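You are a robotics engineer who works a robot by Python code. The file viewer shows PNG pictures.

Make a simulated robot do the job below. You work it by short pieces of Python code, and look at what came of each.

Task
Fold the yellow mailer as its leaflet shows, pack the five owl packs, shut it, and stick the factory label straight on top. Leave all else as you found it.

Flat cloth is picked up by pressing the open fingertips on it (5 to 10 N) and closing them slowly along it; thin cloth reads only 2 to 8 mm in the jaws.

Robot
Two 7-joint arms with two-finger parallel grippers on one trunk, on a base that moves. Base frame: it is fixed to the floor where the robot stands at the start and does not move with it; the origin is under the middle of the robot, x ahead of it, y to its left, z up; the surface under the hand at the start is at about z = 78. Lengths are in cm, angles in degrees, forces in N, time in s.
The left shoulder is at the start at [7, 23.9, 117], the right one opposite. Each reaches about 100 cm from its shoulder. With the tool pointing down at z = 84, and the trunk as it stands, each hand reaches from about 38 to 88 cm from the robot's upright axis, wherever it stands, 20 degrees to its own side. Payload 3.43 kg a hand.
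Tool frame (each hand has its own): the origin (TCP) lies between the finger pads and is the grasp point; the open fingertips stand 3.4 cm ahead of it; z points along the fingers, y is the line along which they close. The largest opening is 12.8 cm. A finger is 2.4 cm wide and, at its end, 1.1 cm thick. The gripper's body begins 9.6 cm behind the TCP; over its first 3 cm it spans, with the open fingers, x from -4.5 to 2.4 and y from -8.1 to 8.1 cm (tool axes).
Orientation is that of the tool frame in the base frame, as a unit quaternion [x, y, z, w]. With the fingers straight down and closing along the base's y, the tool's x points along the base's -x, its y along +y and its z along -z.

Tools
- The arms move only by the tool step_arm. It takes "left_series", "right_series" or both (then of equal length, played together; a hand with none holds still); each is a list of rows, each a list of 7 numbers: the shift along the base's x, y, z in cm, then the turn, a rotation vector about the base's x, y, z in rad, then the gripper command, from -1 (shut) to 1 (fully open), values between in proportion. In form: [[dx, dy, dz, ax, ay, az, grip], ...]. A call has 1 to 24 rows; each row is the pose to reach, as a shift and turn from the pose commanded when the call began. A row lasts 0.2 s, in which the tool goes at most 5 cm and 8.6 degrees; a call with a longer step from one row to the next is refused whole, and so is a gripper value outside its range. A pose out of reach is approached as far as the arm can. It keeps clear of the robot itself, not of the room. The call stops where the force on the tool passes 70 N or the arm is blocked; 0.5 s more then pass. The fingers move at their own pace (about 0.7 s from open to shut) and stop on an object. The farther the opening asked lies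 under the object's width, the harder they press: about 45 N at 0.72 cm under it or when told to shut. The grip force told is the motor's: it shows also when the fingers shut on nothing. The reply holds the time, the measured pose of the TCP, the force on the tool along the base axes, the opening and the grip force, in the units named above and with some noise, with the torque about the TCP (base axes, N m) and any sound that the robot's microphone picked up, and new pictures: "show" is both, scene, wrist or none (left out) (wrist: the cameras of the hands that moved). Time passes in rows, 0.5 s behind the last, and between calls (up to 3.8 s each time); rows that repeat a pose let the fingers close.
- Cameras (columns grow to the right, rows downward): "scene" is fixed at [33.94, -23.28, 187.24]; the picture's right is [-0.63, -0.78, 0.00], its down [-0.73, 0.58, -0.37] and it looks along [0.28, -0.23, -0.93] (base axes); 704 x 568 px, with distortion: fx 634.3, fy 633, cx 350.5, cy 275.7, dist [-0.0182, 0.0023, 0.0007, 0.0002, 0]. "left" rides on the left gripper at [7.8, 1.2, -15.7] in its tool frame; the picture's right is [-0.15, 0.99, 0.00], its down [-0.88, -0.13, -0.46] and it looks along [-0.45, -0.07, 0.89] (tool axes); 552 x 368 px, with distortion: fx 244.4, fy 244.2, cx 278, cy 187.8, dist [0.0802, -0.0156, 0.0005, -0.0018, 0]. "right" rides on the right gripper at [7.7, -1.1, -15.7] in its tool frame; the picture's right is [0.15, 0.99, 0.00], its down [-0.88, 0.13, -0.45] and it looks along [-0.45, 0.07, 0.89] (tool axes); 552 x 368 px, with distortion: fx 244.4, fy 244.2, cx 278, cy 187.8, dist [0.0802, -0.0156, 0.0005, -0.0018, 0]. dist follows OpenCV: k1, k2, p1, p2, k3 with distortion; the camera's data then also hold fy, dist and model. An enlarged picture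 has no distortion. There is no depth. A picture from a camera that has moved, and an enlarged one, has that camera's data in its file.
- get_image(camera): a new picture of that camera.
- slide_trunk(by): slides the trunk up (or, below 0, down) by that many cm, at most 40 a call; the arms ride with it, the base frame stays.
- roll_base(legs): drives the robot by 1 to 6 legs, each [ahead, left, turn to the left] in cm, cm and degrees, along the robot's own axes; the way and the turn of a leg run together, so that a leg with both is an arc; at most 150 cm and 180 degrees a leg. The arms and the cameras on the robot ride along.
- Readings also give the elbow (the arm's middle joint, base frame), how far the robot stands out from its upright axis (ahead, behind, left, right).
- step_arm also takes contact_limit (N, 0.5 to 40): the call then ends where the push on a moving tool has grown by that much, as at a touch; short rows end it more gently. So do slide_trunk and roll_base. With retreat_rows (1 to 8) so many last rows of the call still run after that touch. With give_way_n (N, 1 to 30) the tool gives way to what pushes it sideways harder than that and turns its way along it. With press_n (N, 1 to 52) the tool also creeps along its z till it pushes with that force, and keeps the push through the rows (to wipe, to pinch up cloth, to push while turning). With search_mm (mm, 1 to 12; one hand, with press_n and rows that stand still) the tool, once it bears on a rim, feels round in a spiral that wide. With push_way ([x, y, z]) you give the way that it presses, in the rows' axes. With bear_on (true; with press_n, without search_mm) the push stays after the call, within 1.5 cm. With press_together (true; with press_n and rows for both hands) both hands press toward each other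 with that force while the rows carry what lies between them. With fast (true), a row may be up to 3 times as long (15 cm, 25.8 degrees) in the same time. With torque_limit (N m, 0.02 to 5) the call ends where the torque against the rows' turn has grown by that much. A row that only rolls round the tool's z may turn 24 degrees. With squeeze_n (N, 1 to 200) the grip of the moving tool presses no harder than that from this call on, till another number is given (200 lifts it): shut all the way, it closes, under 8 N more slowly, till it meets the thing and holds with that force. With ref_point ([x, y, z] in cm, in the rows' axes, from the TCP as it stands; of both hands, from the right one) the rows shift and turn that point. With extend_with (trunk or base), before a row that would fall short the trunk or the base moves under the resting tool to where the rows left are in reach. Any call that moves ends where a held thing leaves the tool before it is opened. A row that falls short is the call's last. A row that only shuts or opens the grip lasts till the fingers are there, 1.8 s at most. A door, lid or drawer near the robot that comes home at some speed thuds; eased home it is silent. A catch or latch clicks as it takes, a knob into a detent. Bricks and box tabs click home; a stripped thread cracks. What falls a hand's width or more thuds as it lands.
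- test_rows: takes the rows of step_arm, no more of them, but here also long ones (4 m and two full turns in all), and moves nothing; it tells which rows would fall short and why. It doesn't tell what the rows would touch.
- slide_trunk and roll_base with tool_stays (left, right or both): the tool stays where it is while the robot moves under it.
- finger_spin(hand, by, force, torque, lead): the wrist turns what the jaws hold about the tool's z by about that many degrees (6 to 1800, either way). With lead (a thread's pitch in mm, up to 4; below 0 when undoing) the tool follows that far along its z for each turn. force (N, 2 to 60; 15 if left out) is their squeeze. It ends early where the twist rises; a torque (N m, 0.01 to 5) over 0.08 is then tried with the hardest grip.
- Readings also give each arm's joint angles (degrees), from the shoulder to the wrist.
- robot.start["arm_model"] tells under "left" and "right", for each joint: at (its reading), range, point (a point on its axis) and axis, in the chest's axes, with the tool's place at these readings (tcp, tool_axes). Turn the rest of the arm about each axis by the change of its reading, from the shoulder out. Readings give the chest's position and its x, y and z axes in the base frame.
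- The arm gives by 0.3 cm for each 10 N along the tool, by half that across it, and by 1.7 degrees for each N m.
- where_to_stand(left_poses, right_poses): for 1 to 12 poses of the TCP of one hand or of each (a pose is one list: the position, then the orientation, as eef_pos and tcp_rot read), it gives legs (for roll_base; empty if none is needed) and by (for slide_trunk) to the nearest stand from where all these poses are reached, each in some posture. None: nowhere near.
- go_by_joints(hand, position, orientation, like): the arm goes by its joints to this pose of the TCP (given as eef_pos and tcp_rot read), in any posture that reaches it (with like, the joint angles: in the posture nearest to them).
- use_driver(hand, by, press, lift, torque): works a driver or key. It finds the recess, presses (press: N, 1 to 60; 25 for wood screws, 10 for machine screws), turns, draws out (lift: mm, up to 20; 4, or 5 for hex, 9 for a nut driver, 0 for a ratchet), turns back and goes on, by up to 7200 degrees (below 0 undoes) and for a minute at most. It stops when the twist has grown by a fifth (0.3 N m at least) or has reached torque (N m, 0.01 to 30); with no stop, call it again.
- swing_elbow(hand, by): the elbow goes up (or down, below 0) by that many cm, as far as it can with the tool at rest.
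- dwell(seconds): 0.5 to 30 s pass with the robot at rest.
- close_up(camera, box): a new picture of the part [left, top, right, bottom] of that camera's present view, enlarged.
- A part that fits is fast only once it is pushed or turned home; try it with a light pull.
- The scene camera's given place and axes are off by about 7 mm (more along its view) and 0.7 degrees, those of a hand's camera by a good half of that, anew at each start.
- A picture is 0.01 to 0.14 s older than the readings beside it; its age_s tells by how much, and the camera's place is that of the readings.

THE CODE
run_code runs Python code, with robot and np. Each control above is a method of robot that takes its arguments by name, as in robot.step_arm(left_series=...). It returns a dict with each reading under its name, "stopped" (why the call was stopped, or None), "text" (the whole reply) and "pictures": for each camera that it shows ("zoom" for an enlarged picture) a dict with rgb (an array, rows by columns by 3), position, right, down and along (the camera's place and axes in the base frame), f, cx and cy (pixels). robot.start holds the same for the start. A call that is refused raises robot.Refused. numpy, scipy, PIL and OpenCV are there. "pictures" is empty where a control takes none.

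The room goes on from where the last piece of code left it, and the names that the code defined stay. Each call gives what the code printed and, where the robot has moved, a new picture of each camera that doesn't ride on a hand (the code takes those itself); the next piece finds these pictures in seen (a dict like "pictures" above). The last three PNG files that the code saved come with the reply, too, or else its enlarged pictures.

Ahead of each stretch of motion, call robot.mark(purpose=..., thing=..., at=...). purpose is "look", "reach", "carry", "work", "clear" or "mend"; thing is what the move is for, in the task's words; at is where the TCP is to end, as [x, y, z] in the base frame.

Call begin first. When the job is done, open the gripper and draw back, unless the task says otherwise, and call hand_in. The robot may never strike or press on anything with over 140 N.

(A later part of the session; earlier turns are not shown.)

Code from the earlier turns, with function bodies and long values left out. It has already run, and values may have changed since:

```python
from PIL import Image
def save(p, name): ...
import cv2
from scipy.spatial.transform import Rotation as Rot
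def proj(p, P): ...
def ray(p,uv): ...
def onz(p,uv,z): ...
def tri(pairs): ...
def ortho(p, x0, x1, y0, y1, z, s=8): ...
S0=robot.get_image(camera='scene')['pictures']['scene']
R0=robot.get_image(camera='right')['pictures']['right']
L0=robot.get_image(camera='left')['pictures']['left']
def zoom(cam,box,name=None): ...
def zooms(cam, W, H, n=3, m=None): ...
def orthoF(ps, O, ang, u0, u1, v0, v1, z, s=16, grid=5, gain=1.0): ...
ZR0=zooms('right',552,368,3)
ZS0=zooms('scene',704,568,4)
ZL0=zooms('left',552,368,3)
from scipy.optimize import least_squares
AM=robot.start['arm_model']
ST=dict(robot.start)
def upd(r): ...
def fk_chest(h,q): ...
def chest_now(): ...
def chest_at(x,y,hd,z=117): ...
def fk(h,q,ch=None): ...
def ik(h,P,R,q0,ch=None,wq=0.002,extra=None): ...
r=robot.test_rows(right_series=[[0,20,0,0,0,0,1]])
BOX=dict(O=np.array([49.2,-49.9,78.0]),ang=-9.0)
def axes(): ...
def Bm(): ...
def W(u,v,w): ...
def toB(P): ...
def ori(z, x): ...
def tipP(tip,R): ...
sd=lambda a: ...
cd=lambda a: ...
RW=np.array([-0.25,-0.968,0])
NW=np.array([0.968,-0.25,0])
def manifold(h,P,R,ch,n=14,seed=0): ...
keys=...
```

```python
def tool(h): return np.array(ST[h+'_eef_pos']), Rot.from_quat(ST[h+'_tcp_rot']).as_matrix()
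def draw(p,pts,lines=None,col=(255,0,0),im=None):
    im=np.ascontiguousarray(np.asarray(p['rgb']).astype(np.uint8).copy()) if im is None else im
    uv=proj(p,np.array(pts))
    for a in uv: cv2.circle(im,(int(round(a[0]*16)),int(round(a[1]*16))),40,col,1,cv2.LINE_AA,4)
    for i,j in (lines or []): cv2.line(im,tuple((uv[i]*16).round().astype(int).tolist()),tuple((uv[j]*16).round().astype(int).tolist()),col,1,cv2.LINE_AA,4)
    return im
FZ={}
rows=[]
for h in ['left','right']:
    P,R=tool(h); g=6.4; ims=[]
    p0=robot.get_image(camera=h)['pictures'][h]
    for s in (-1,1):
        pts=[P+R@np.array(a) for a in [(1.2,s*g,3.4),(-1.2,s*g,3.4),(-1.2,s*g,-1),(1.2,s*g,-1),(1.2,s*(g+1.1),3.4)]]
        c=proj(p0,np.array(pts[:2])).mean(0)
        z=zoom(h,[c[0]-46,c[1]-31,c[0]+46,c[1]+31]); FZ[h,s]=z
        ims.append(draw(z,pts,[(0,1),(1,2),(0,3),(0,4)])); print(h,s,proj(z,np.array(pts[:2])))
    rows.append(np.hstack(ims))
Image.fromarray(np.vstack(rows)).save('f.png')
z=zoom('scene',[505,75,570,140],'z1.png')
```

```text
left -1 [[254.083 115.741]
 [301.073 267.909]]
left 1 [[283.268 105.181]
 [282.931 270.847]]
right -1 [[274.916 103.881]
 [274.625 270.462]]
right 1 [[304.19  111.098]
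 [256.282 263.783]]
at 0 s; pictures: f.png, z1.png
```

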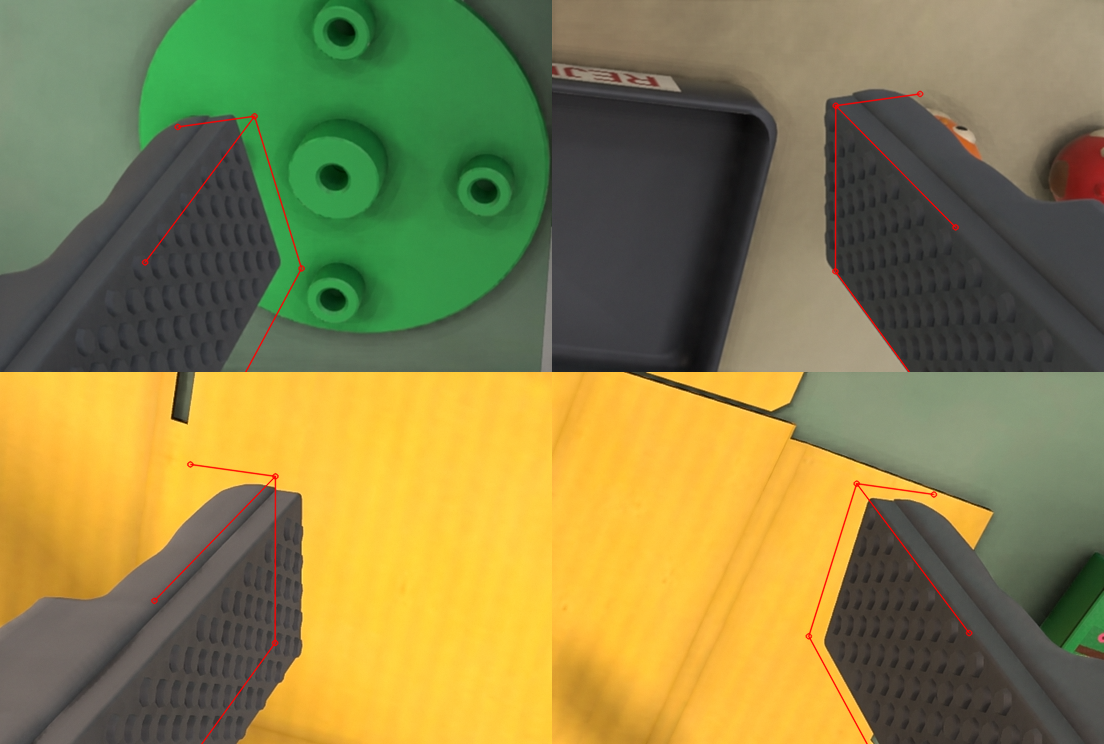

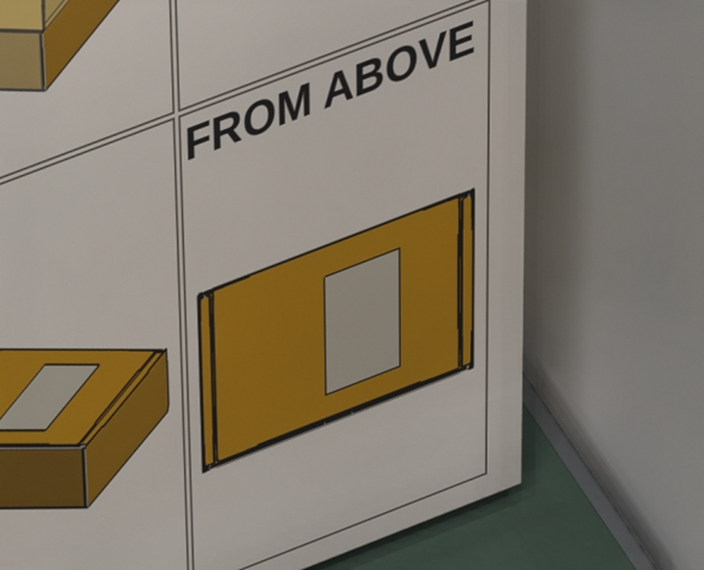

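```python
keys={'L1':('left',(-7,0,0),ori([sd(55),0,-cd(55)],[0,0,1])),
'L2':('left',(-20,-7,0),ori([0,0,-1],[0,-1,0])),
'L3':('left',(-14,-4,1),ori([0,1,-1],[0,0,1])),
'L4':('left',(-14,-4,1),ori([1,0,-1],[0,0,1])),
'R1':('right',(2,-10,0),ori([0,0,-1],[1,0,0])),
'R1c':('right',(2,-10,0),ori([0,0,-1],[-1,0,0])),
'R2':('right',(3,28,0),ori([0,0.05,-1],[1,0,0])),
'R3':('right',(14,10,1),ori([0,0,-1],[0,-1,0])),
'R4':('right',(16,-4,1),ori([0,1,-1],[0,0,1])),
}
for (r_,n_,hd,z) in [(16,12,-18,130)]:
    c=RW*r_+NW*n_; ch=chest_at(c[0],c[1],hd,z); print('stand',c,hd,z)
    for k,(h,tip,R) in keys.items():
        sols=manifold(h,tipP(tip,R),R,ch,n=14)
        sols=[s for s in sols if s[0][5]<0]
        sols.sort(key=lambda s:s[1][3]@RW)
        print(k,len(sols))
        for q,pts in sols[:1]+sols[len(sols)//2:len(sols)//2+1]+sols[-1:]:
            print('   ',q.round(0),'elbow r %.0f n %.0f z %.0f'%(pts[3]@RW,pts[3]@NW,pts[3][2]))
def pose(P,R): return [*map(float,P),*map(float,Rot.from_matrix(R).as_quat())]
r=robot.where_to_stand(left_poses=[pose(tipP(t,R),R) for h,t,R in keys.values() if h=='left'],right_poses=[pose(tipP(t,R),R) for h,t,R in keys.values() if h=='right'])
print(r['text'])
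```

```text
stand [  7.616 -18.488   0.   ] -18 130
L1 4
    [ 40.  29. -81. 101.  61. -29. 159.] elbow r -24 n 46 z 100
    [  5.  -1. -19. 101.  49. -78. 119.] elbow r -6 n 27 z 88
    [  2. -23.   5. 101.  32. -96.  98.] elbow r 9 n 24 z 91
L2 5
    [  72.   16. -113.  116.   61.  -74.  117.] elbow r -14 n 60 z 116
    [  27.   13.  -60.  116.   34. -115.   81.] elbow r -13 n 42 z 93
    [  79.   12. -122.  116.   64.  -66.  121.] elbow r -12 n 62 z 120
L3 7
    [  32.    7.  -93.  114.  -14. -113.  -85.] elbow r -9 n 43 z 94
    [   6.    3.  -67.  114.  -37.  -99. -115.] elbow r -6 n 26 z 87
    [ -24.  -23.  -34.  114.  -54.  -63. -149.] elbow r 10 n 6 z 94
L4 4
    [ 36.  36. -76. 115.  50. -45. 170.] elbow r -29 n 43 z 101
    [  0.   4. -19. 115.  42. -88. 128.] elbow r -9 n 24 z 87
    [  -3.  -23.    6.  115.   23. -107.   99.] elbow r 9 n 20 z 90
R1 5
    [  12.   29.  -34.  125.   34. -115.  -51.] elbow r 60 n 27 z 93
    [ 31.  43. -63. 125.  48. -98. -30.] elbow r 68 n 34 z 103
    [ 37.  45. -70. 125.  50. -93. -27.] elbow r 70 n 36 z 105
R1c 2
    [  12.   29.  -34.  125.   34. -115.  129.] elbow r 60 n 27 z 93
    [  13.   31.  -36.  125.   36. -113.  132.] elbow r 61 n 27 z 94
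    [  13.   31.  -36.  125.   36. -113.  132.] elbow r 61 n 27 z 94
R2 8
    [  55.  -16.   33.   39.  -35.  -85. -106.] elbow r 32 n 54 z 109
    [ 56.   5. -38.  39.  33. -86. -80.] elbow r 44 n 54 z 109
    [ 61.   8. -58.  39.  51. -81. -74.] elbow r 46 n 55 z 111
R3 8
    [  40.  -23.   45.   88.  -43. -103.  -50.] elbow r 27 n 46 z 101
    [  36.   30.  -35.   88.   43. -103.   20.] elbow r 61 n 40 z 101
    [  73.   43. -101.   88.   78.  -67.   40.] elbow r 69 n 47 z 120
R4 8
    [  2. -23.  50. 126.  23. -88. 120.] elbow r 26 n 22 z 90
    [   8.   67.  -57.  126.   -5.  -49. -106.] elbow r 79 n 19 z 111
    [ 41.  70. -98. 126. -14. -52. -86.] elbow r 80 n 26 z 116
legs: [[7.5, -15.0, 0.0]]
by: 10.0
at 0 s; pictures: scene
```

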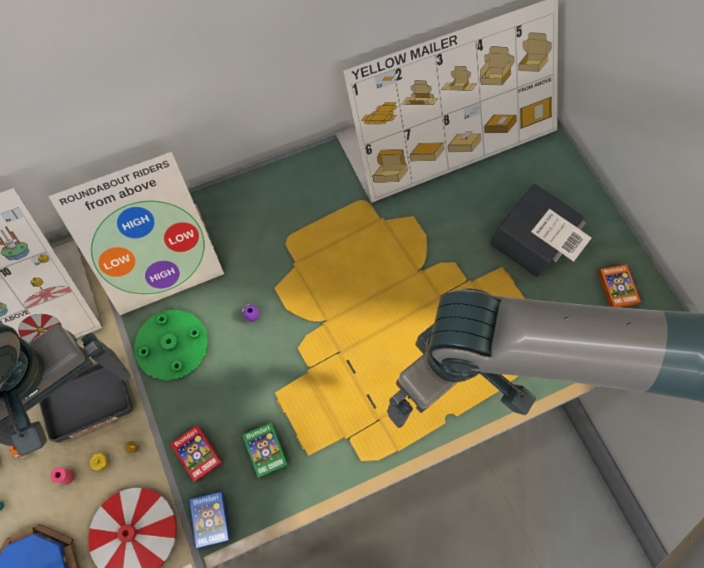

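```python
def brief(r):
    s='t=%.1f stop=%s'%(ST['clock'],r.get('stopped'))
    for h in ['left','right']:
        P,R=tool(h); tip=toB(P+3.4*R[:,2]); F=np.array(ST[h+'_contact_force'])@Bm(); e=np.array(ST[h+'_elbow'])
        s+='\n %s tipB %s zB %s xB %s F %s w %.2f g %.0f q %s elb r%.0f z%.0f'%(h[0],tip.round(2),(R[:,2]@Bm()).round(2),(R[:,0]@Bm()).round(2),F.round(1),ST[h+'_gripper_width'],ST[h+'_grip_force'],np.array(ST[h+'_joint angles']).round(0).astype(int),e@RW,e[2])
    known=set(robot.start.keys())
    ex={k:v for k,v in r.items() if k not in known}
    if ex: s+='\n extra '+str(ex)
    print(s)
stand=(8.4,-15.6,-16)
chT=chest_at(*stand,130)
Rt=ori([0,0,-1],[1,0,0]); Pt=W(2,-10,24)
q,e,a,pts=ik('right',Pt,Rt,[35,40,-60,125,48,-98,-30],chT); print(q,e,a,pts[3]@RW,pts[3])
robot.mark(purpose='reach',thing='yellow mailer',at=[float(x) for x in Pt])
r=upd(robot.slide_trunk(by=13)); brief(r)
P1,R1,pts,_=fk('right',q); print(P1,pts[3])
q0=np.array(ST['right_joint angles'])
for s in np.linspace(0,1,9):
    p,R,pts,_=fk('right',q0+(q-q0)*s); print(p.round(0),R[:,2].round(2),'elbow r',(pts[3]@RW).round(0))
```

```text
[  50.098   50.414  -50.165  141.159   79.656 -112.786  -17.015] 0.0004889523288163287 0.0003896866883830768 68.9270772336937 [ 22.413 -76.994 113.101]
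t=2.4 stop=None
 l tipB [-46.89  11.92  37.74] zB [-0. -0. -1.] xB [ 0.15 -0.99  0.  ] F [ 0.4 -0.   0.4] w 12.83 g 0 q [  90    0  -65   63   78 -112   61] elb r-32 z131
 r tipB [-3.9  -9.26 34.27] zB [-0. -0. -1.] xB [ 0.16 -0.99  0.  ] F [ 0.1  0.1 -0.2] w 12.79 g 0 q [ -7 122   2 128 112 -66  36] elb r55 z152
[ 39.466 -25.    101.689] [ 30.908 -55.248 112.76 ]
[ 40. -44. 116.] [ 0.  0. -1.] elbow r 55.0
[ 38. -46. 113.] [-0.03  0.04 -1.  ] elbow r 59.0
[ 36. -46. 110.] [-0.06  0.09 -0.99] elbow r 61.0
[ 34. -44. 107.] [-0.09  0.12 -0.99] elbow r 62.0
[ 34. -41. 104.] [-0.12  0.14 -0.98] elbow r 61.0
[ 35. -38. 102.] [-0.13  0.14 -0.98] elbow r 59.0
[ 36. -33. 101.] [-0.12  0.11 -0.99] elbow r 56.0
[ 38. -29. 101.] [-0.08  0.06 -0.99] elbow r 51.0
[ 39. -25. 102.] [-0.  0. -1.] elbow r 46.0
at 2 s; pictures: scene
```

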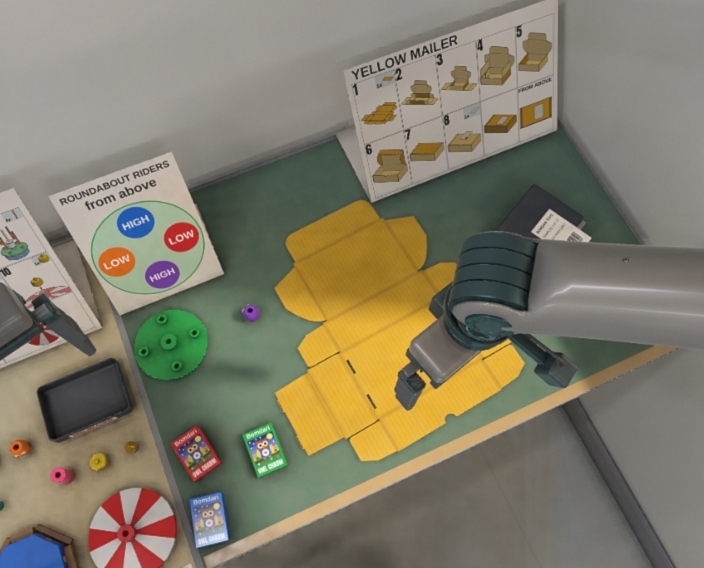

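```python
VIEWS=[]
def grab(h,n=3):
    P,R=tool(h); v=dict(cam=h,P=P,R=R,full=robot.get_image(camera=h)['pictures'][h],z=zooms(h,552,368,n),w=ST[h+'_gripper_width']); VIEWS.append(v); return v
for h,Z,F in (('right',ZR0,R0),('left',ZL0,L0)):
    VIEWS.append(dict(cam=h,P=np.array(robot.start[h+'_eef_pos']),R=Rot.from_quat(robot.start[h+'_tcp_rot']).as_matrix(),full=F,z=Z,w=12.8))
v1=grab('right'); v2=grab('left')
save(v1['full'],'r.png')
Pt=W(2,-10,16)
q,e,a,pts=ik('right',Pt,Rt,[35,40,-60,125,48,-98,-30],chT); print(q,e,a,pts[3]@RW,pts[3])
P1,R1,pts,_=fk('right',q)
robot.mark(purpose='reach',thing='yellow mailer',at=[float(x) for x in Pt])
r=upd(robot.go_by_joints(hand='right',position=P1.tolist(),orientation=Rot.from_matrix(R1).as_quat().tolist(),like=q.tolist())); brief(r)
print(ST['stands out'],ST['robot x, y, heading'])
```

```text
[  39.694   50.775  -53.513  137.678   65.436 -106.977  -23.789] 0.00025361010501097326 0.0001833942770016836 68.94761044438552 [ 18.863 -76.099 109.066]
Traceback (most recent call last):
  File "code14", line 13, in <module>
    r=upd(robot.go_by_joints(hand='right',position=P1.tolist(),orientation=Rot.from_matrix(R1).as_quat().tolist(),like=q.tolist())); brief(r)
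          ~~~~~~~~~~~~~~~~~~^^^^^^^^^^^^^^^^^^^^^^^^^^^^^^^^^^^^^^^^^^^^^^^^^^^^^^^^^^^^^^^^^^^^^^^^^^^^^^^^^^^^^^^^^^^^^^^^^^^^^^
Refused: it found no way there; nothing moved
at 2 s; pictures: scene, r.png
```

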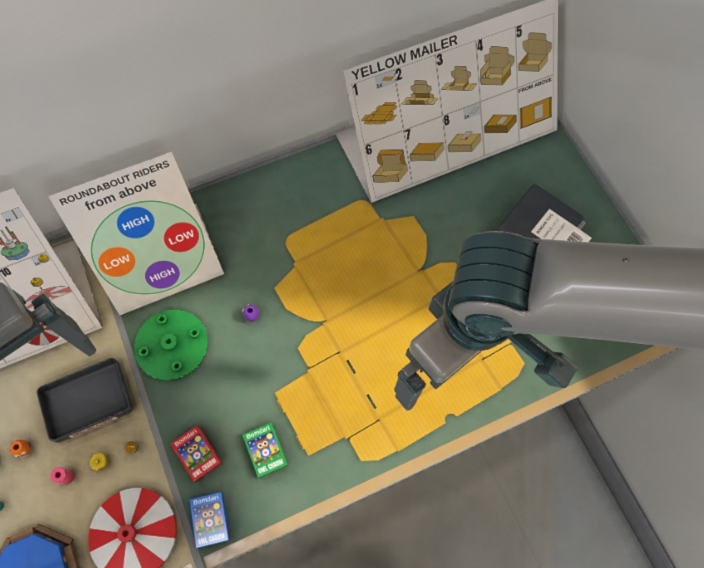

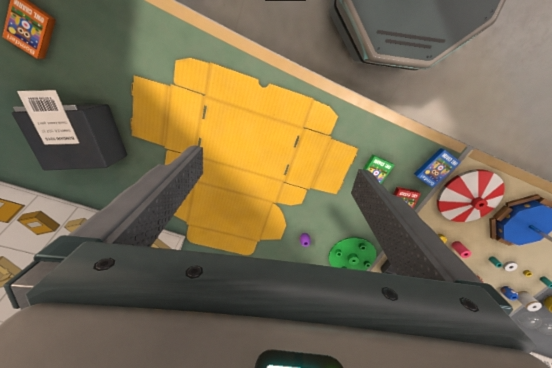

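```python
from scipy.spatial.transform import Slerp
def row(h,P,R,g,ref=None):
    P0,R0_=ref if ref is not None else tool(h)
    return [*map(float,P-P0),*map(float,Rot.from_matrix(R@R0_.T).as_rotvec()),float(g)]
print(P1,R1)
print(robot.test_rows(right_series=[row('right',P1,R1,1)])['text'])
for dv in (0,10):
    Pt=W(2,-10+dv,16)
    q,e,a,pts=ik('right',Pt,Rt,[35,40,-60,125,48,-98,-30],chT); print(q,e,a,pts[3]@RW,pts[3])
    P1,R1,pts,_=fk('right',q)
    print(robot.test_rows(right_series=[row('right',P1,R1,1)])['text'])
```

```text
[ 39.435 -24.983  93.689] [[ 0.122 -0.993 -0.004]
 [-0.993 -0.122  0.002]
 [-0.003  0.004 -1.   ]]
every row is in reach
[  39.694   50.775  -53.513  137.678   65.436 -106.977  -23.789] 0.00025361010501097326 0.0001833942770016836 68.94761044438552 [ 18.863 -76.099 109.066]
every row is in reach
[  45.831   43.543  -52.922  120.859   64.899 -107.544  -33.894] 0.00015872870320617928 0.0003635540234300987 65.17563283357747 [ 24.59  -73.681 108.77 ]
every row is in reach
at 2 s; pictures: scene
```

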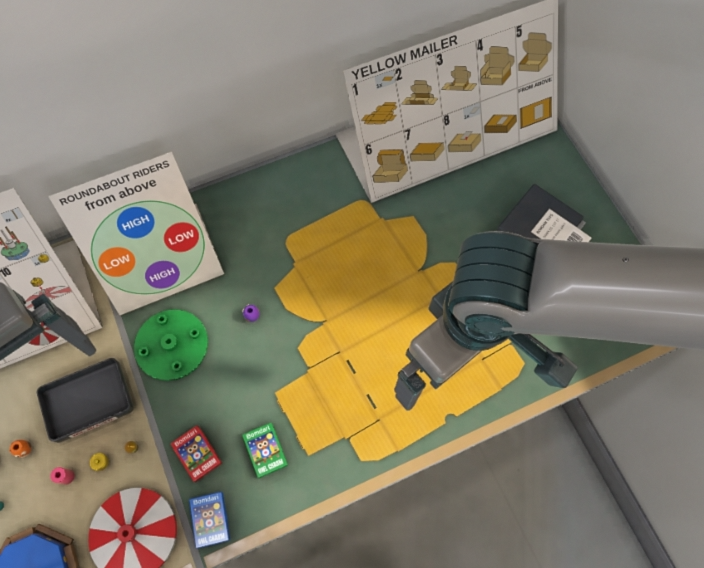

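```python
Rt=ori([0,0,-1],[-1,0,0])
Pt=W(3,-7,16)
q,e,a,pts=ik('right',Pt,Rt,[35,45,-60,125,55,-98,140],chT); print(q,e,a,pts[3]@RW,pts[3])
P1,R1,pts,_=fk('right',q)
robot.mark(purpose='reach',thing='yellow mailer',at=[float(x) for x in Pt])
r=upd(robot.go_by_joints(hand='right',position=P1.tolist(),orientation=Rot.from_matrix(R1).as_quat().tolist(),like=q.tolist())); brief(r)
print(ST['stands out'],ST['robot x, y, heading'])
```

```text
[  41.355   50.179  -52.833  132.526   65.945 -106.261  151.921] 0.00021057426916161289 0.00022497592525079512 68.67890180512936 [ 19.743 -76.048 109.448]
Traceback (most recent call last):
  File "code16", line 7, in <module>
    r=upd(robot.go_by_joints(hand='right',position=P1.tolist(),orientation=Rot.from_matrix(R1).as_quat().tolist(),like=q.tolist())); brief(r)
          ~~~~~~~~~~~~~~~~~~^^^^^^^^^^^^^^^^^^^^^^^^^^^^^^^^^^^^^^^^^^^^^^^^^^^^^^^^^^^^^^^^^^^^^^^^^^^^^^^^^^^^^^^^^^^^^^^^^^^^^^
Refused: it found no way there; nothing moved
at 2 s; pictures: scene
```

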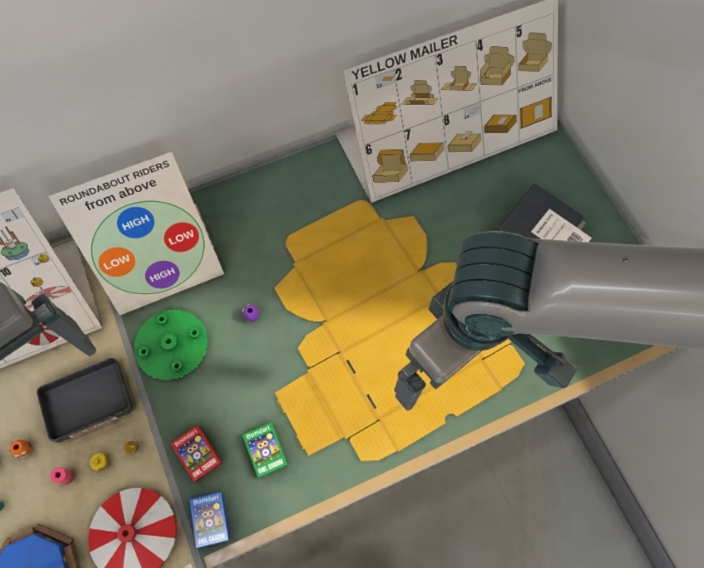

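```python
CMD={h:tool(h) for h in ('left','right')}
GR={'left':1.0,'right':1.0}
def gv(w): return float(np.clip(w/6.4-1,-1,1))
def sync(hs=('left','right')):
    for h in hs: CMD[h]=tool(h)
def interp(h,wps,step=4.0,astep=8.0):
    # wps: list of (P,R,g[,n]); returns list of (P,R,g)
    P0,R0_=CMD[h]; g0=GR[h]; out=[]
    for wp in wps:
        P,R,g=wp[:3]
        P=P0 if P is None else np.array(P,float); R=R0_ if R is None else R; g=g0 if g is None else g
        rv=Rot.from_matrix(R@R0_.T).as_rotvec()
        n=max(1,int(np.ceil(np.linalg.norm(P-P0)/step-1e-6)),int(np.ceil(np.degrees(np.linalg.norm(rv))/astep-1e-6)))
        if len(wp)>3: n=max(n,wp[3])
        for i in range(1,n+1):
            s=i/n; out.append((P0+(P-P0)*s,Rot.from_rotvec(rv*s).as_matrix()@R0_,g0+(g-g0)*s))
        P0,R0_,g0=P,R,g
    return out
def resample(h,seq,n):
    full=[(CMD[h][0],CMD[h][1],GR[h])]+seq; out=[]
    for i in range(1,n+1):
        t=i*len(seq)/n; k=min(int(t),len(seq)-1); s=t-k; a,b=full[k],full[k+1]
        out.append((a[0]+(b[0]-a[0])*s,Rot.from_rotvec(Rot.from_matrix(b[1]@a[1].T).as_rotvec()*s).as_matrix()@a[1],a[2]+(b[2]-a[2])*s))
    return out
def build(left,right,step,astep):
    seqs={h:interp(h,w,step,astep) for h,w in (('left',left),('right',right)) if w}
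    n=max(len(s) for s in seqs.values())
    return {h:(s if len(s)==n else resample(h,s,n)) for h,s in seqs.items()},n
def test(left=None,right=None,step=4.0,astep=8.0):
    seqs,n=build(left,right,step,astep)
    idx=list(range(n)) if n<=24 else sorted(set(np.linspace(0,n-1,24).round().astype(int)))
    t=robot.test_rows(**{h+'_series':[row(h,*s[i],ref=CMD[h]) for i in idx] for h,s in seqs.items()})['text']
    print('test(%d rows):'%n,t); return t.startswith('every row is in reach')
LOG=[]
def move(left=None,right=None,step=4.0,astep=8.0,quiet=False,**kw):
    seqs,n=build(left,right,step,astep)
    nc=int(np.ceil(n/24)); per=int(np.ceil(n/nc))
    for c in range(nc):
        part={h:s[c*per:(c+1)*per] for h,s in seqs.items()}
        r=upd(robot.step_arm(**{h+'_series':[row(h,*x,ref=CMD[h]) for x in s] for h,s in part.items()},**kw)); LOG.append(r['text'])
        bad=False
        for h,s in part.items():
            GR[h]=s[-1][2]; P,R=tool(h)
            off=np.linalg.norm(P-s[-1][0]); da=np.degrees(np.linalg.norm(Rot.from_matrix(R@s[-1][1].T).as_rotvec()))
            if r['stopped'] or off>0.8 or da>3 or 'press_n' in kw or 'give_way_n' in kw:
                CMD[h]=(P,R)
                if not('press_n' in kw or 'give_way_n' in kw or r['stopped']): print('!! %s off by %.2f cm %.1f deg'%(h,off,da)); bad=True
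            else: CMD[h]=(s[-1][0],s[-1][1])
        if r['stopped'] or bad: break
    if not quiet: brief(r)
    return r
Rt=ori([0,0,-1],[-1,0,0]); Pt=W(3,-7,16)
print(test(right=[(P1,R1,1)]))
r=move(right=[(P1,R1,gv(9))])
print(ST['stands out'])
```

```text
test(11 rows): every row is in reach
True
t=5.4 stop=None
 l tipB [-46.94  11.87  37.83] zB [-0. -0. -1.] xB [ 0.15 -0.99  0.  ] F [ 0.  -0.7  0.3] w 12.83 g 0 q [  90    0  -65   64   78 -112   61] elb r-33 z131
 r tipB [-23.01 -10.49  12.47] zB [-0.   -0.01 -1.  ] xB [-0.96 -0.28  0.01] F [ 0.9  0.9 -0.3] w 9.02 g 0 q [-66 141  32 133  74 -47 174] elb r38 z141
 extra {"right joints allow a turn about the tool's z of": [0.0, -350.0]}
[73.7, 29.9, 30.7, 58.3]
at 5 s; pictures: scene
```

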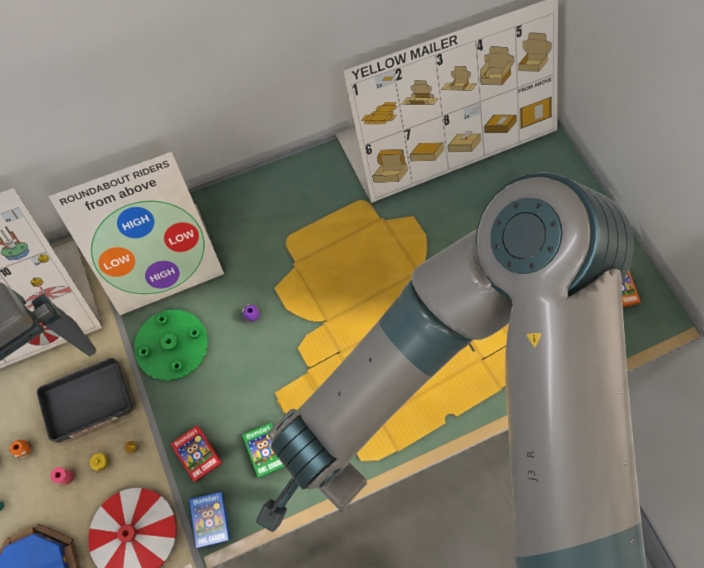

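```python
P,R=tool('right'); q0=np.array(ST['right_joint angles'])
cands=[]
for like in ([70,45,-100,130,80,-70,160],[55,48,-75,130,70,-88,158],[90,40,-120,130,80,-55,160]):
    q,e,a,pts=ik('right',P,R,like); print(q.round(0),round(e,2),pts[3].round(0)); cands.append(q)
    dev=[fk('right',q0+(q-q0)*s) for s in np.linspace(0,1,9)]
    print('   max dev',max(np.linalg.norm(d[0]-P) for d in dev),'min z',min(d[0][2] for d in dev),'elbow r',max(d[2][3]@RW for d in dev))
robot.mark(purpose='reach',thing='yellow mailer',at=[float(x) for x in Pt])
for q in cands:
    try:
        r=upd(robot.go_by_joints(hand='right',position=P.tolist(),orientation=Rot.from_matrix(R).as_quat().tolist(),like=q.tolist())); sync(); brief(r); break
    except robot.Refused as ex: print(ex)
```

```text
[  79.   56. -100.  133.   73.  -80.  161.] 0.0 [ 33. -57. 124.]
   max dev 27.001931376190512 min z 91.02054683167867 elbow r 61.99761542989095
[ 58.  55. -75. 133.  70. -93. 157.] 0.0 [ 31. -57. 117.]
   max dev 26.64000846961753 min z 91.67569676770395 elbow r 61.75681026185779
[  98.   51. -124.  133.   74.  -66.  166.] 0.0 [ 36. -56. 132.]
   max dev 26.072390584892858 min z 90.29765317177488 elbow r 62.34472958560836
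t=13.3 stop=None
 l tipB [-46.97  11.9   37.8 ] zB [-0. -0. -1.] xB [ 0.15 -0.99  0.  ] F [-0.4  0.   0.4] w 12.83 g 0 q [  90    0  -65   64   78 -112   61] elb r-33 z131
 r tipB [-22.86 -10.35  12.49] zB [-0.01 -0.01 -1.  ] xB [-0.96 -0.28  0.01] F [-0.2 -0.2  0.1] w 9.02 g 0 q [ 76  56 -96 133  72 -82 162] elb r48 z123
at 13 s; pictures: scene
```

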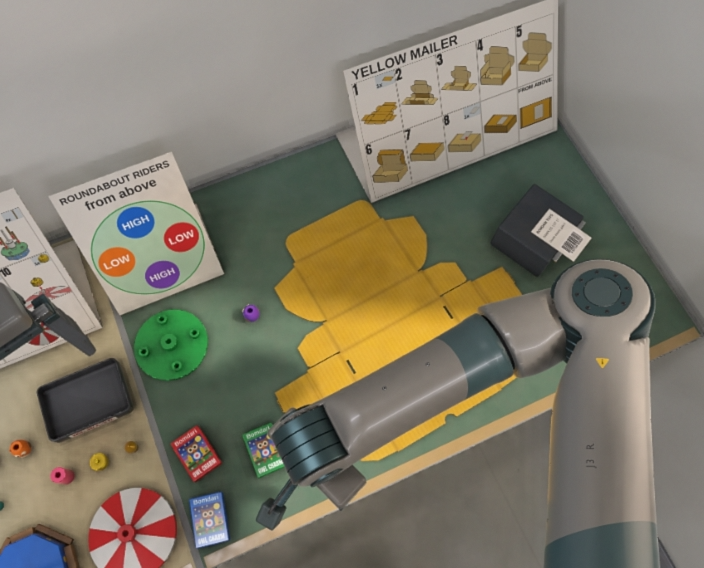

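```python
S1=robot.get_image(camera='scene')['pictures']['scene']; ZS1=zooms('scene',704,568,4)
v=grab('right')
robot.mark(purpose='reach',thing='yellow mailer',at=[float(x) for x in W(2,-7,16)])
r=upd(robot.roll_base(legs=[[10.8,-12.7,-15]])); sync(); brief(r); print(ST['robot x, y, heading'],ST['stands out'])
v=grab('right'); save(v['full'],'r.png'); v=grab('left'); save(v['full'],'l.png')
```

```text
t=15.5 stop=None
 l tipB [-16.7   22.1   37.97] zB [-0. -0. -1.] xB [-0.11 -0.99  0.  ] F [-0.8 -0.2 -0.1] w 12.83 g 0 q [  90    0  -65   64   78 -112   61] elb r-9 z131
 r tipB [ 0.61 -5.74 12.55] zB [-0.01 -0.01 -1.  ] xB [-1.   -0.01  0.01] F [ 0.4  0.4 -0.5] w 9.02 g 0 q [ 76  56 -96 133  72 -82 162] elb r69 z123
[8.92, -13.99, -15.2] [73.7, 29.9, 30.8, 64.8]
at 16 s; pictures: scene, r.png, l.png
```

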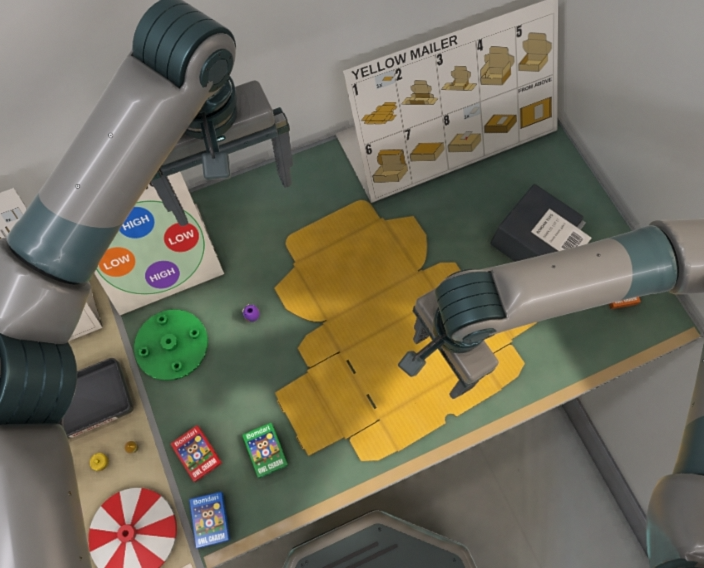

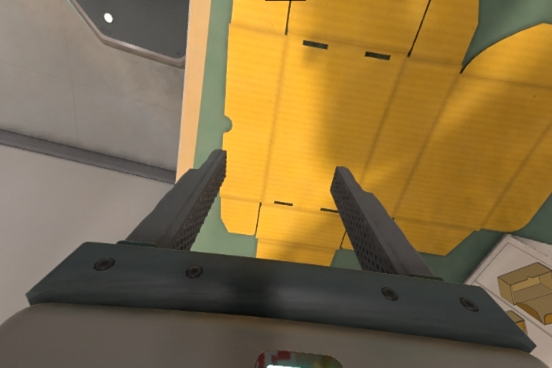

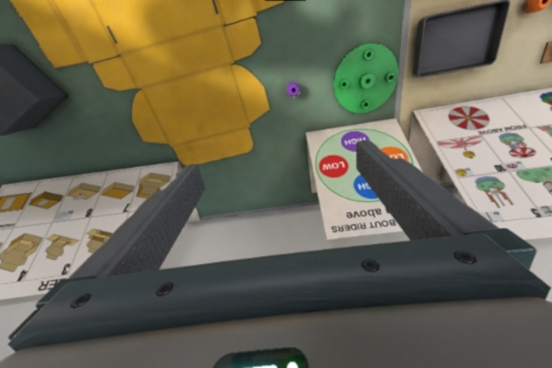

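```python
for i,v in enumerate(VIEWS): print(i,v['cam'],v['P'])
v=VIEWS[3]
save(v['full'],'a.png')
Image.fromarray(orthoF(v['z'],(60,20),0,-40,35,-25,35,78.5,s=13,grid=10)).save('b.png')
save(v['z'][6],'c.png')
```

```text
0 right [ 40.53 -44.61 102.78]
1 left [ 68.14  -5.45 106.29]
2 right [ 40.66 -44.61 115.67]
3 left [ 68.32  -5.46 119.14]
4 right [ 42.6  -25.73  93.89]
5 right [ 43.47 -49.64  93.95]
6 left [ 73.65 -36.87 119.37]
at 16 s; pictures: a.png, b.png, c.png
```

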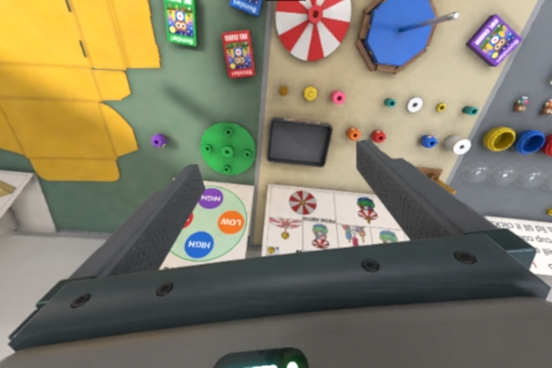

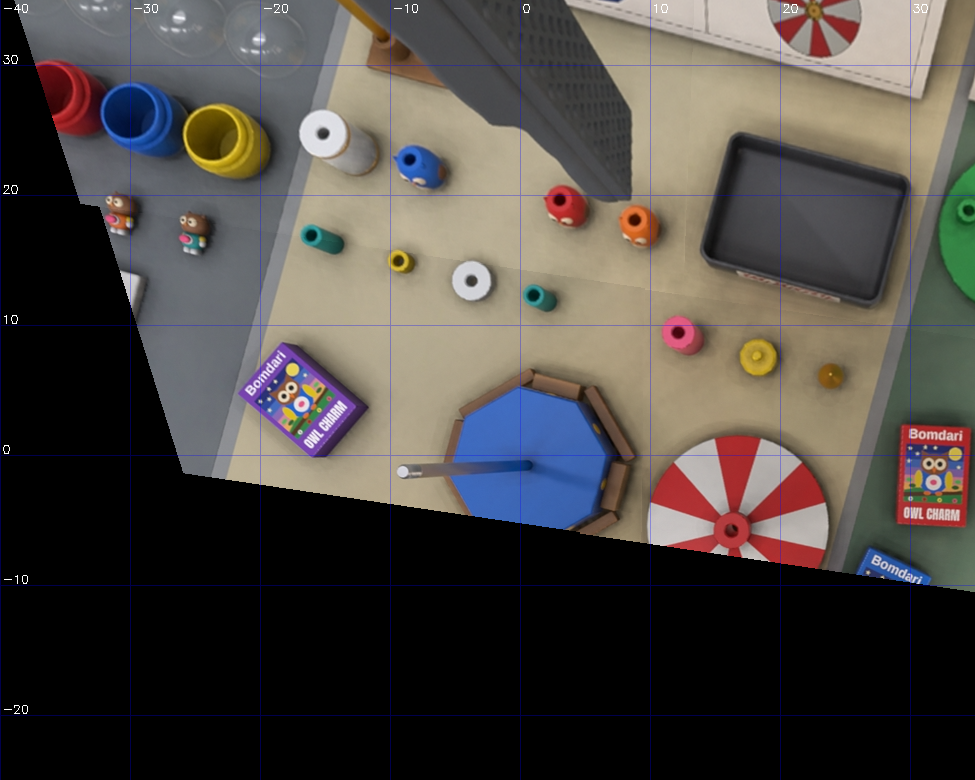

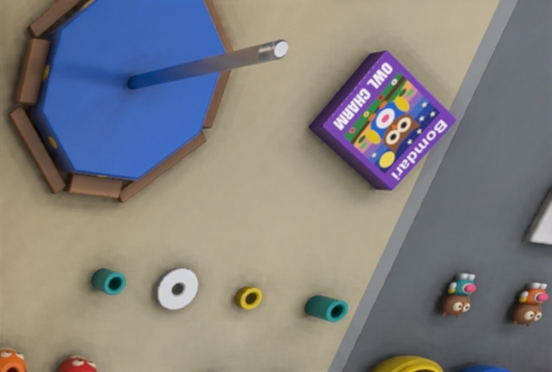

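```python
S2=robot.get_image(camera='scene')['pictures']['scene']; ZS2=zooms('scene',704,568,4)
ims=[]
for k in (0,2,4,5,1,3,6):
    ims.append(orthoF(VIEWS[k]['z'],BOX['O'],-9,-27,27,-16,34,78.3,s=7,grid=0))
ims.append(orthoF(ZS2,BOX['O'],-9,-27,27,-16,34,78.3,s=7,grid=0))
Image.fromarray(np.vstack([np.hstack(ims[:4]),np.hstack(ims[4:])])).save('a.png')
```

```text
at 16 s; pictures: a.png
```

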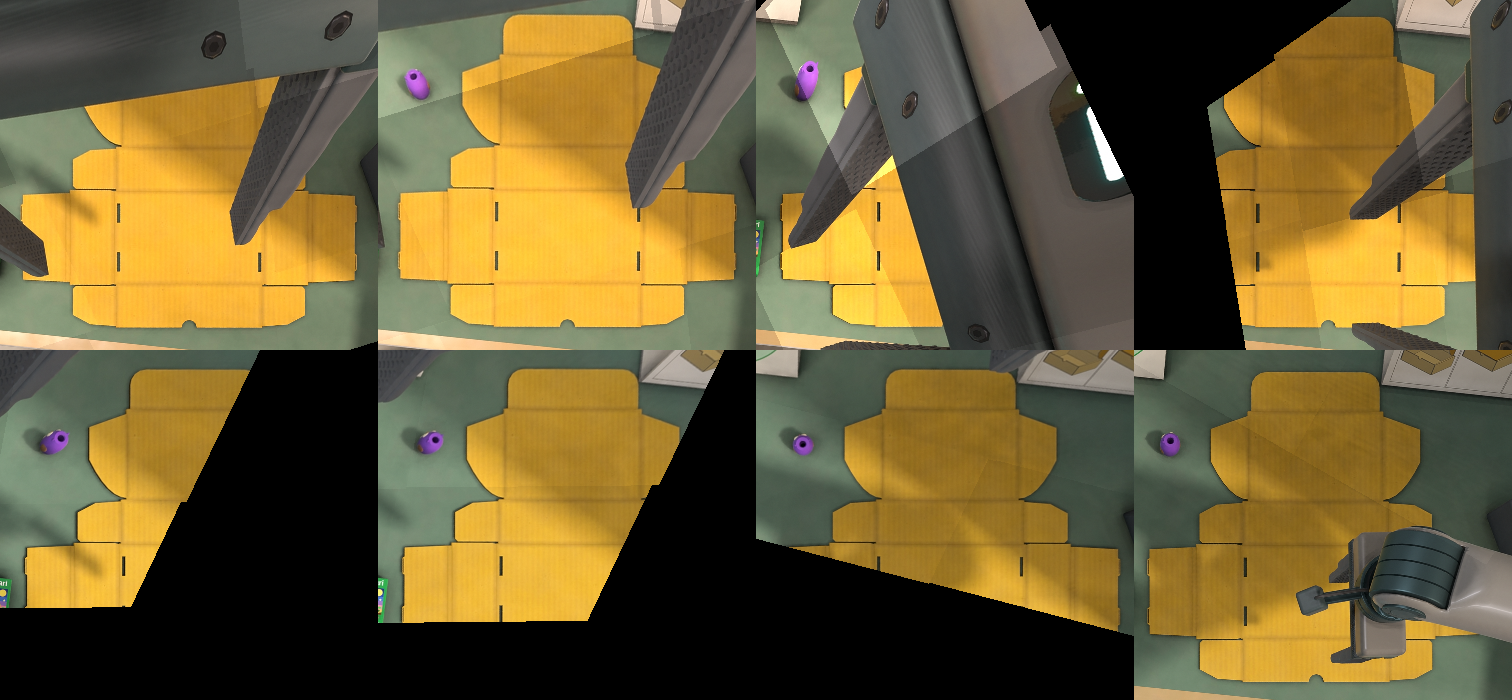

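```python
s_=20; EXT=(-27,27,-16,34)
def yel(im):
    f=im.astype(np.float32); y=(f[...,0]-f[...,2])/(f.sum(-1)+60)
    return np.clip((y-0.1)/0.2,0,1).astype(np.float32)
O_={}
for k in range(7): O_[k]=orthoF(VIEWS[k]['z'],BOX['O'],-9,*EXT,78.3,s=s_,grid=0)
O_['s0']=orthoF(ZS0,BOX['O'],-9,*EXT,78.3,s=s_,grid=0); O_['s2']=orthoF(ZS2,BOX['O'],-9,*EXT,78.3,s=s_,grid=0)
Y_={k:yel(v) for k,v in O_.items()}
def px(u,v): return (u-EXT[0])*s_-.5,(EXT[3]-v)*s_-.5
half=[(10.07,3.45),(10.07,-3.45),(16.55,-11.0),(16.8,-6.7),(16.8,6.7),(16.55,11.0),(23.7,-6.05),(23.7,6.05),(10.0,13.0),(14.95,22.9),(9.5,25.2),(8.5,30.5)]
FE=[(s*u,v) for u,v in half for s in (-1,1)]+[(0,-12.2)]
def patch(Y,u,v,r):
    x,y=px(u,v); return cv2.getRectSubPix(Y,(int(2*r*s_)|1,int(2*r*s_)|1),(float(x),float(y)))
OBS=[]
for fi,(u,v) in enumerate(FE):
    refk=2 if not (u>5 and 0<v<28) else 6
    T=patch(Y_[refk],u,v,1.9)
    for k in Y_:
        I=patch(Y_[k],u,v,3.6)
        m=cv2.matchTemplate(I,T,cv2.TM_SQDIFF); mn,_,loc,_=cv2.minMaxLoc(m)
        e=mn/T.size
        x,y=loc
        if 0<x<m.shape[1]-1 and 0<y<m.shape[0]-1 and e<0.012 and T.std()>0.1 and e<0.3*T.var():
            dx=0.5*(m[y,x-1]-m[y,x+1])/(m[y,x-1]-2*m[y,x]+m[y,x+1]); dy=0.5*(m[y-1,x]-m[y+1,x])/(m[y-1,x]-2*m[y,x]+m[y+1,x])
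            du=(x+dx-(m.shape[1]-1)/2)/s_; dv=-(y+dy-(m.shape[0]-1)/2)/s_
            OBS.append((fi,k,W(u+du,v+dv,0.3)))
print(len(OBS),{k:sum(o[1]==k for o in OBS) for k in Y_})
def camof(k): return S0 if isinstance(k,str) else VIEWS[k]['full']
def Rc(p):
    M=np.array([p['right'],p['down'],p['along']]).T; U_,_,Vt=np.linalg.svd(M); return U_@Vt
def cname(k): return 'scene' if isinstance(k,str) else VIEWS[k]['cam']
def fixcam(p,c):
    R=Rc(p); R2=R@Rot.from_rotvec(np.radians(c[3:])).as_matrix(); q=dict(p)
    q['position']=np.asarray(p['position'])+R@c[:3]; q['right'],q['down'],q['along']=R2.T
    return q
FOBS=[('left',-1,[(235,115),(280,264)]),('left',1,[(827-552,98),(826-552,264)]),('right',-1,[(301,493-372),(300,654-372)]),('right',1,[(871-552,498-372),(825-552,643-372)])]
TOOL0={h:(np.array(robot.start[h+'_eef_pos']),Rot.from_quat(robot.start[h+'_tcp_rot']).as_matrix()) for h in('left','right')}
UV=[proj(camof(k),P) for fi,k,P in OBS]
def unpack(x): return {'scene':x[0:6],'left':x[6:12],'right':x[12:18]},x[18],x[19:22],x[22:].reshape(-1,2)
def res(x):
    C,zt,fg,pts=unpack(x); out=[]
    cams={k:fixcam(camof(k),C[cname(k)]) for k in Y_}
    for (fi,k,P),uv in zip(OBS,UV):
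        X=W(*pts[fi],zt-78); p=cams[k]; d=np.linalg.norm(X-p['position'])
        out+=list((proj(p,X)-uv)*d/p['f']/0.06)
    for h,s,uvs in FOBS:
        P,R=TOOL0[h]; p=fixcam(FZ[h,s],C[h])
        for sx,uv in zip((1,-1),uvs):
            out+=list((proj(p,P+R@np.array([sx*fg[0],s*fg[1],fg[2]]))-uv)*21/p['f']/0.06)
    out+=list(C['scene'][:3]/0.7)+list(C['scene'][3:]/0.7)
    for h in('left','right'): out+=list(C[h][:3]/0.35)+list(C[h][3:]/0.4)
    out+=[(zt-78.3)/1,(fg[0]-1.2)/0.05,(fg[1]-6.4)/0.05,(fg[2]-3.4)/0.05]+list((pts-np.array(FE)).ravel()/3)
    return np.array(out)
x0=np.r_[np.zeros(18),78.3,1.2,6.4,3.4,np.array(FE).ravel()]
sol=least_squares(res,x0,loss='soft_l1'); CAL,zt,fg,pts=unpack(sol.x)
print(CAL,zt,fg); rr=res(sol.x)[:2*len(OBS)].reshape(-1,2)*0.06
for k in Y_: 
    m=[i for i,o in enumerate(OBS) if o[1]==k]; print(k,rr[m].mean(0),rr[m].std(0))
print(res(sol.x)[2*len(OBS):2*len(OBS)+16]*0.06)
```

```text
112 {0: 14, 1: 8, 2: 20, 3: 12, 4: 6, 5: 10, 6: 13, 's0': 13, 's2': 16}
{'scene': array([ 0.239,  0.035, -0.084,  0.528,  0.451,  0.138]), 'left': array([ 0.169,  0.108,  0.2  ,  0.056,  0.062, -0.049]), 'right': array([-0.287, -0.025, -0.2  ,  0.485, -0.023,  0.084])} 78.120885441572 [1.178 6.411 3.402]
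0 [-0.06  0.01] [0.067 0.036]
1 [0.023 0.035] [0.05 0.02]
2 [ 0.043 -0.002] [0.048 0.03 ]
3 [-0.125 -0.244] [0.255 0.745]
4 [ 0.019 -0.024] [0.039 0.013]
5 [-0.016 -0.119] [0.044 0.385]
6 [0.039 0.029] [0.065 0.07 ]
s0 [ 0.006 -0.   ] [0.019 0.011]
s2 [-0.005  0.   ] [0.025 0.013]
[ 0.005 -0.087  0.038 -0.054 -0.007 -0.006  0.007 -0.025  0.008  0.035 -0.003  0.041  0.025  0.021  0.013  0.069]
at 16 s; pictures: none, as the robot has not moved
```

```python
def fx(p,cam): return fixcam(p,CAL[cam])
def cz(ps,cam): return [fx(p,cam) for p in ps]
A=orthoF(cz(VIEWS[2]['z'],'right'),BOX['O'],-9,-26,26,-15,33,78.15,s=20,grid=0)
Bi=orthoF(cz(ZS2,'scene'),BOX['O'],-9,-26,26,-15,33,78.15,s=20,grid=0)
def edge(Y,u,v,du,dv,ext=(-26,26,-15,33),s=20,r=1.0):
    # yellow->not yellow crossing along (du,dv)
    t=np.linspace(-r,r,81); vals=[]
    for o in np.linspace(-0.5,0.5,7):
        x=((u+du*t-dv*o)-ext[0])*s-.5; y=(ext[3]-(v+dv*t+du*o))*s-.5
        vals.append(cv2.remap(Y,x.astype(np.float32)[None],y.astype(np.float32)[None],cv2.INTER_LINEAR)[0])
    m=np.mean(vals,0); i=np.argmax(m<0.5*(m[:8].mean()+m[-8:].mean())); return round(u+du*t[i],2) if du else round(v+dv*t[i],2)
for nm,im in (('right',A),('scene',Bi)):
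    Y=yel(im)
    print(nm,'F edge',[edge(Y,u,-12.9,0,-1) for u in(-9,-4,4,9)],'tuck',[edge(Y,u,31,0,1) for u in(-6,0,6)],'ears',[edge(Y,s*16.5,-9,s,0) for s in(-1,1)],'inner',[edge(Y,s*23.7,0,s,0) for s in(-1,1)],'tuck sides',[edge(Y,s*9.15,27.5,s,0) for s in(-1,1)])
Image.fromarray(orthoF(cz(ZS2,'scene'),BOX['O'],-9,-26,26,-15,33,78.15,s=20,grid=5)).save('a.png')
```

```text
right F edge [np.float64(-13.15), np.float64(-13.15), np.float64(-13.2), np.float64(-13.2)] tuck [np.float64(31.4), np.float64(31.35), np.float64(31.3)] ears [np.float64(-16.3), np.float64(17.27)] inner [np.float64(-23.45), np.float64(24.48)] tuck sides [np.float64(-8.62), np.float64(9.93)]
scene F edge [np.float64(-13.15), np.float64(-13.15), np.float64(-13.2), np.float64(-13.23)] tuck [np.float64(31.42), np.float64(31.38), np.float64(31.35)] ears [np.float64(-16.3), np.float64(17.2)] inner [np.float64(-23.42), np.float64(22.7)] tuck sides [np.float64(-8.7), np.float64(9.85)]
at 16 s; pictures: a.png
```

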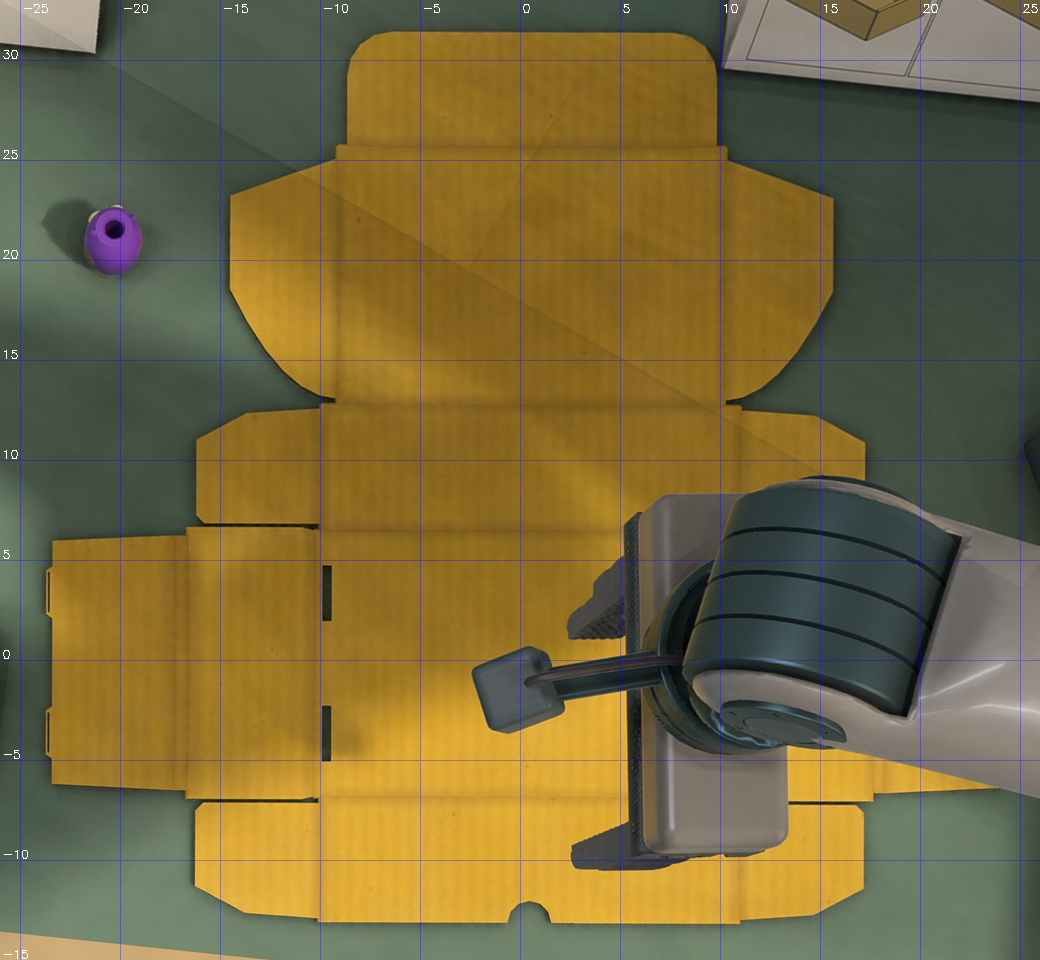

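```python
BOX['O']=W(0.5,-0.21,0); BOX['ang']=-9.2; BOX['O'][2]=77.9
print(BOX)
def fing(R,pt,loc):
    # TCP position so that tool-frame point loc is at box point pt
    return W(*pt)-R@np.array(loc,float)
def mark(p,t,P): robot.mark(purpose=p,thing=t,at=[float(x) for x in P])
RH=ori([sd(55),0,-cd(55)],[0,0,1])
PH=fing(RH,(-7.7,0,0.25),(-1.2,0,3.4))
RF=ori([0,sd(4),-cd(4)],[-1,0,0]); print(RF[:,1]@Bm())
wF=4.0
# tool y points to -v for this orientation? find the near finger's sign
sN=-np.sign((RF[:,1]@Bm())[1]); print(sN)
PF=fing(RF,(4.5,-13.3,1.2),(0,sN*wF/2,3.4))
Rm=Rot.from_rotvec(Rot.from_matrix(RH@CMD['left'][1].T).as_rotvec()*0.75).as_matrix()@CMD['left'][1]
L=[(PH+np.array([0,0,14])+Bm()@[-2,2,0],Rm,gv(4)),(PH+[0,0,1.0],RH,gv(2.6))]
Rr=[(PF,RF,gv(wF))]
if test(left=L,right=Rr):
    mark('reach','yellow mailer',PH)
    r=move(left=L,right=Rr)
    v=grab('right'); save(v['full'],'r.png'); v=grab('left'); save(v['full'],'l.png')
```

```text
{'O': array([ 48.914, -50.361,  77.9  ]), 'ang': -9.2}
[0.    0.998 0.07 ]
-1.0
test(15 rows): every row is in reach
t=19.9 stop=None
 l tipB [-7.01 -0.19  2.18] zB [ 0.82  0.   -0.58] xB [ 0.58 -0.    0.82] F [-0.5  0.   0.5] w 2.58 g 0 q [ 29  17 -64 100  55 -46 153] elb r-22 z94
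 r tipB [  4.57 -11.32   1.27] zB [-0.01  0.07 -1.  ] xB [-1.    0.    0.01] F [ 0.5 -0.7 -0.3] w 4.03 g 0 q [  61   63 -104  133   47  -71  164] elb r72 z118
 extra {"left joints allow a turn about the tool's z of": [360.0, -50.0], "right joints allow a turn about the tool's z of": [10.0, -350.0]}
at 20 s; pictures: scene, r.png, l.png
```

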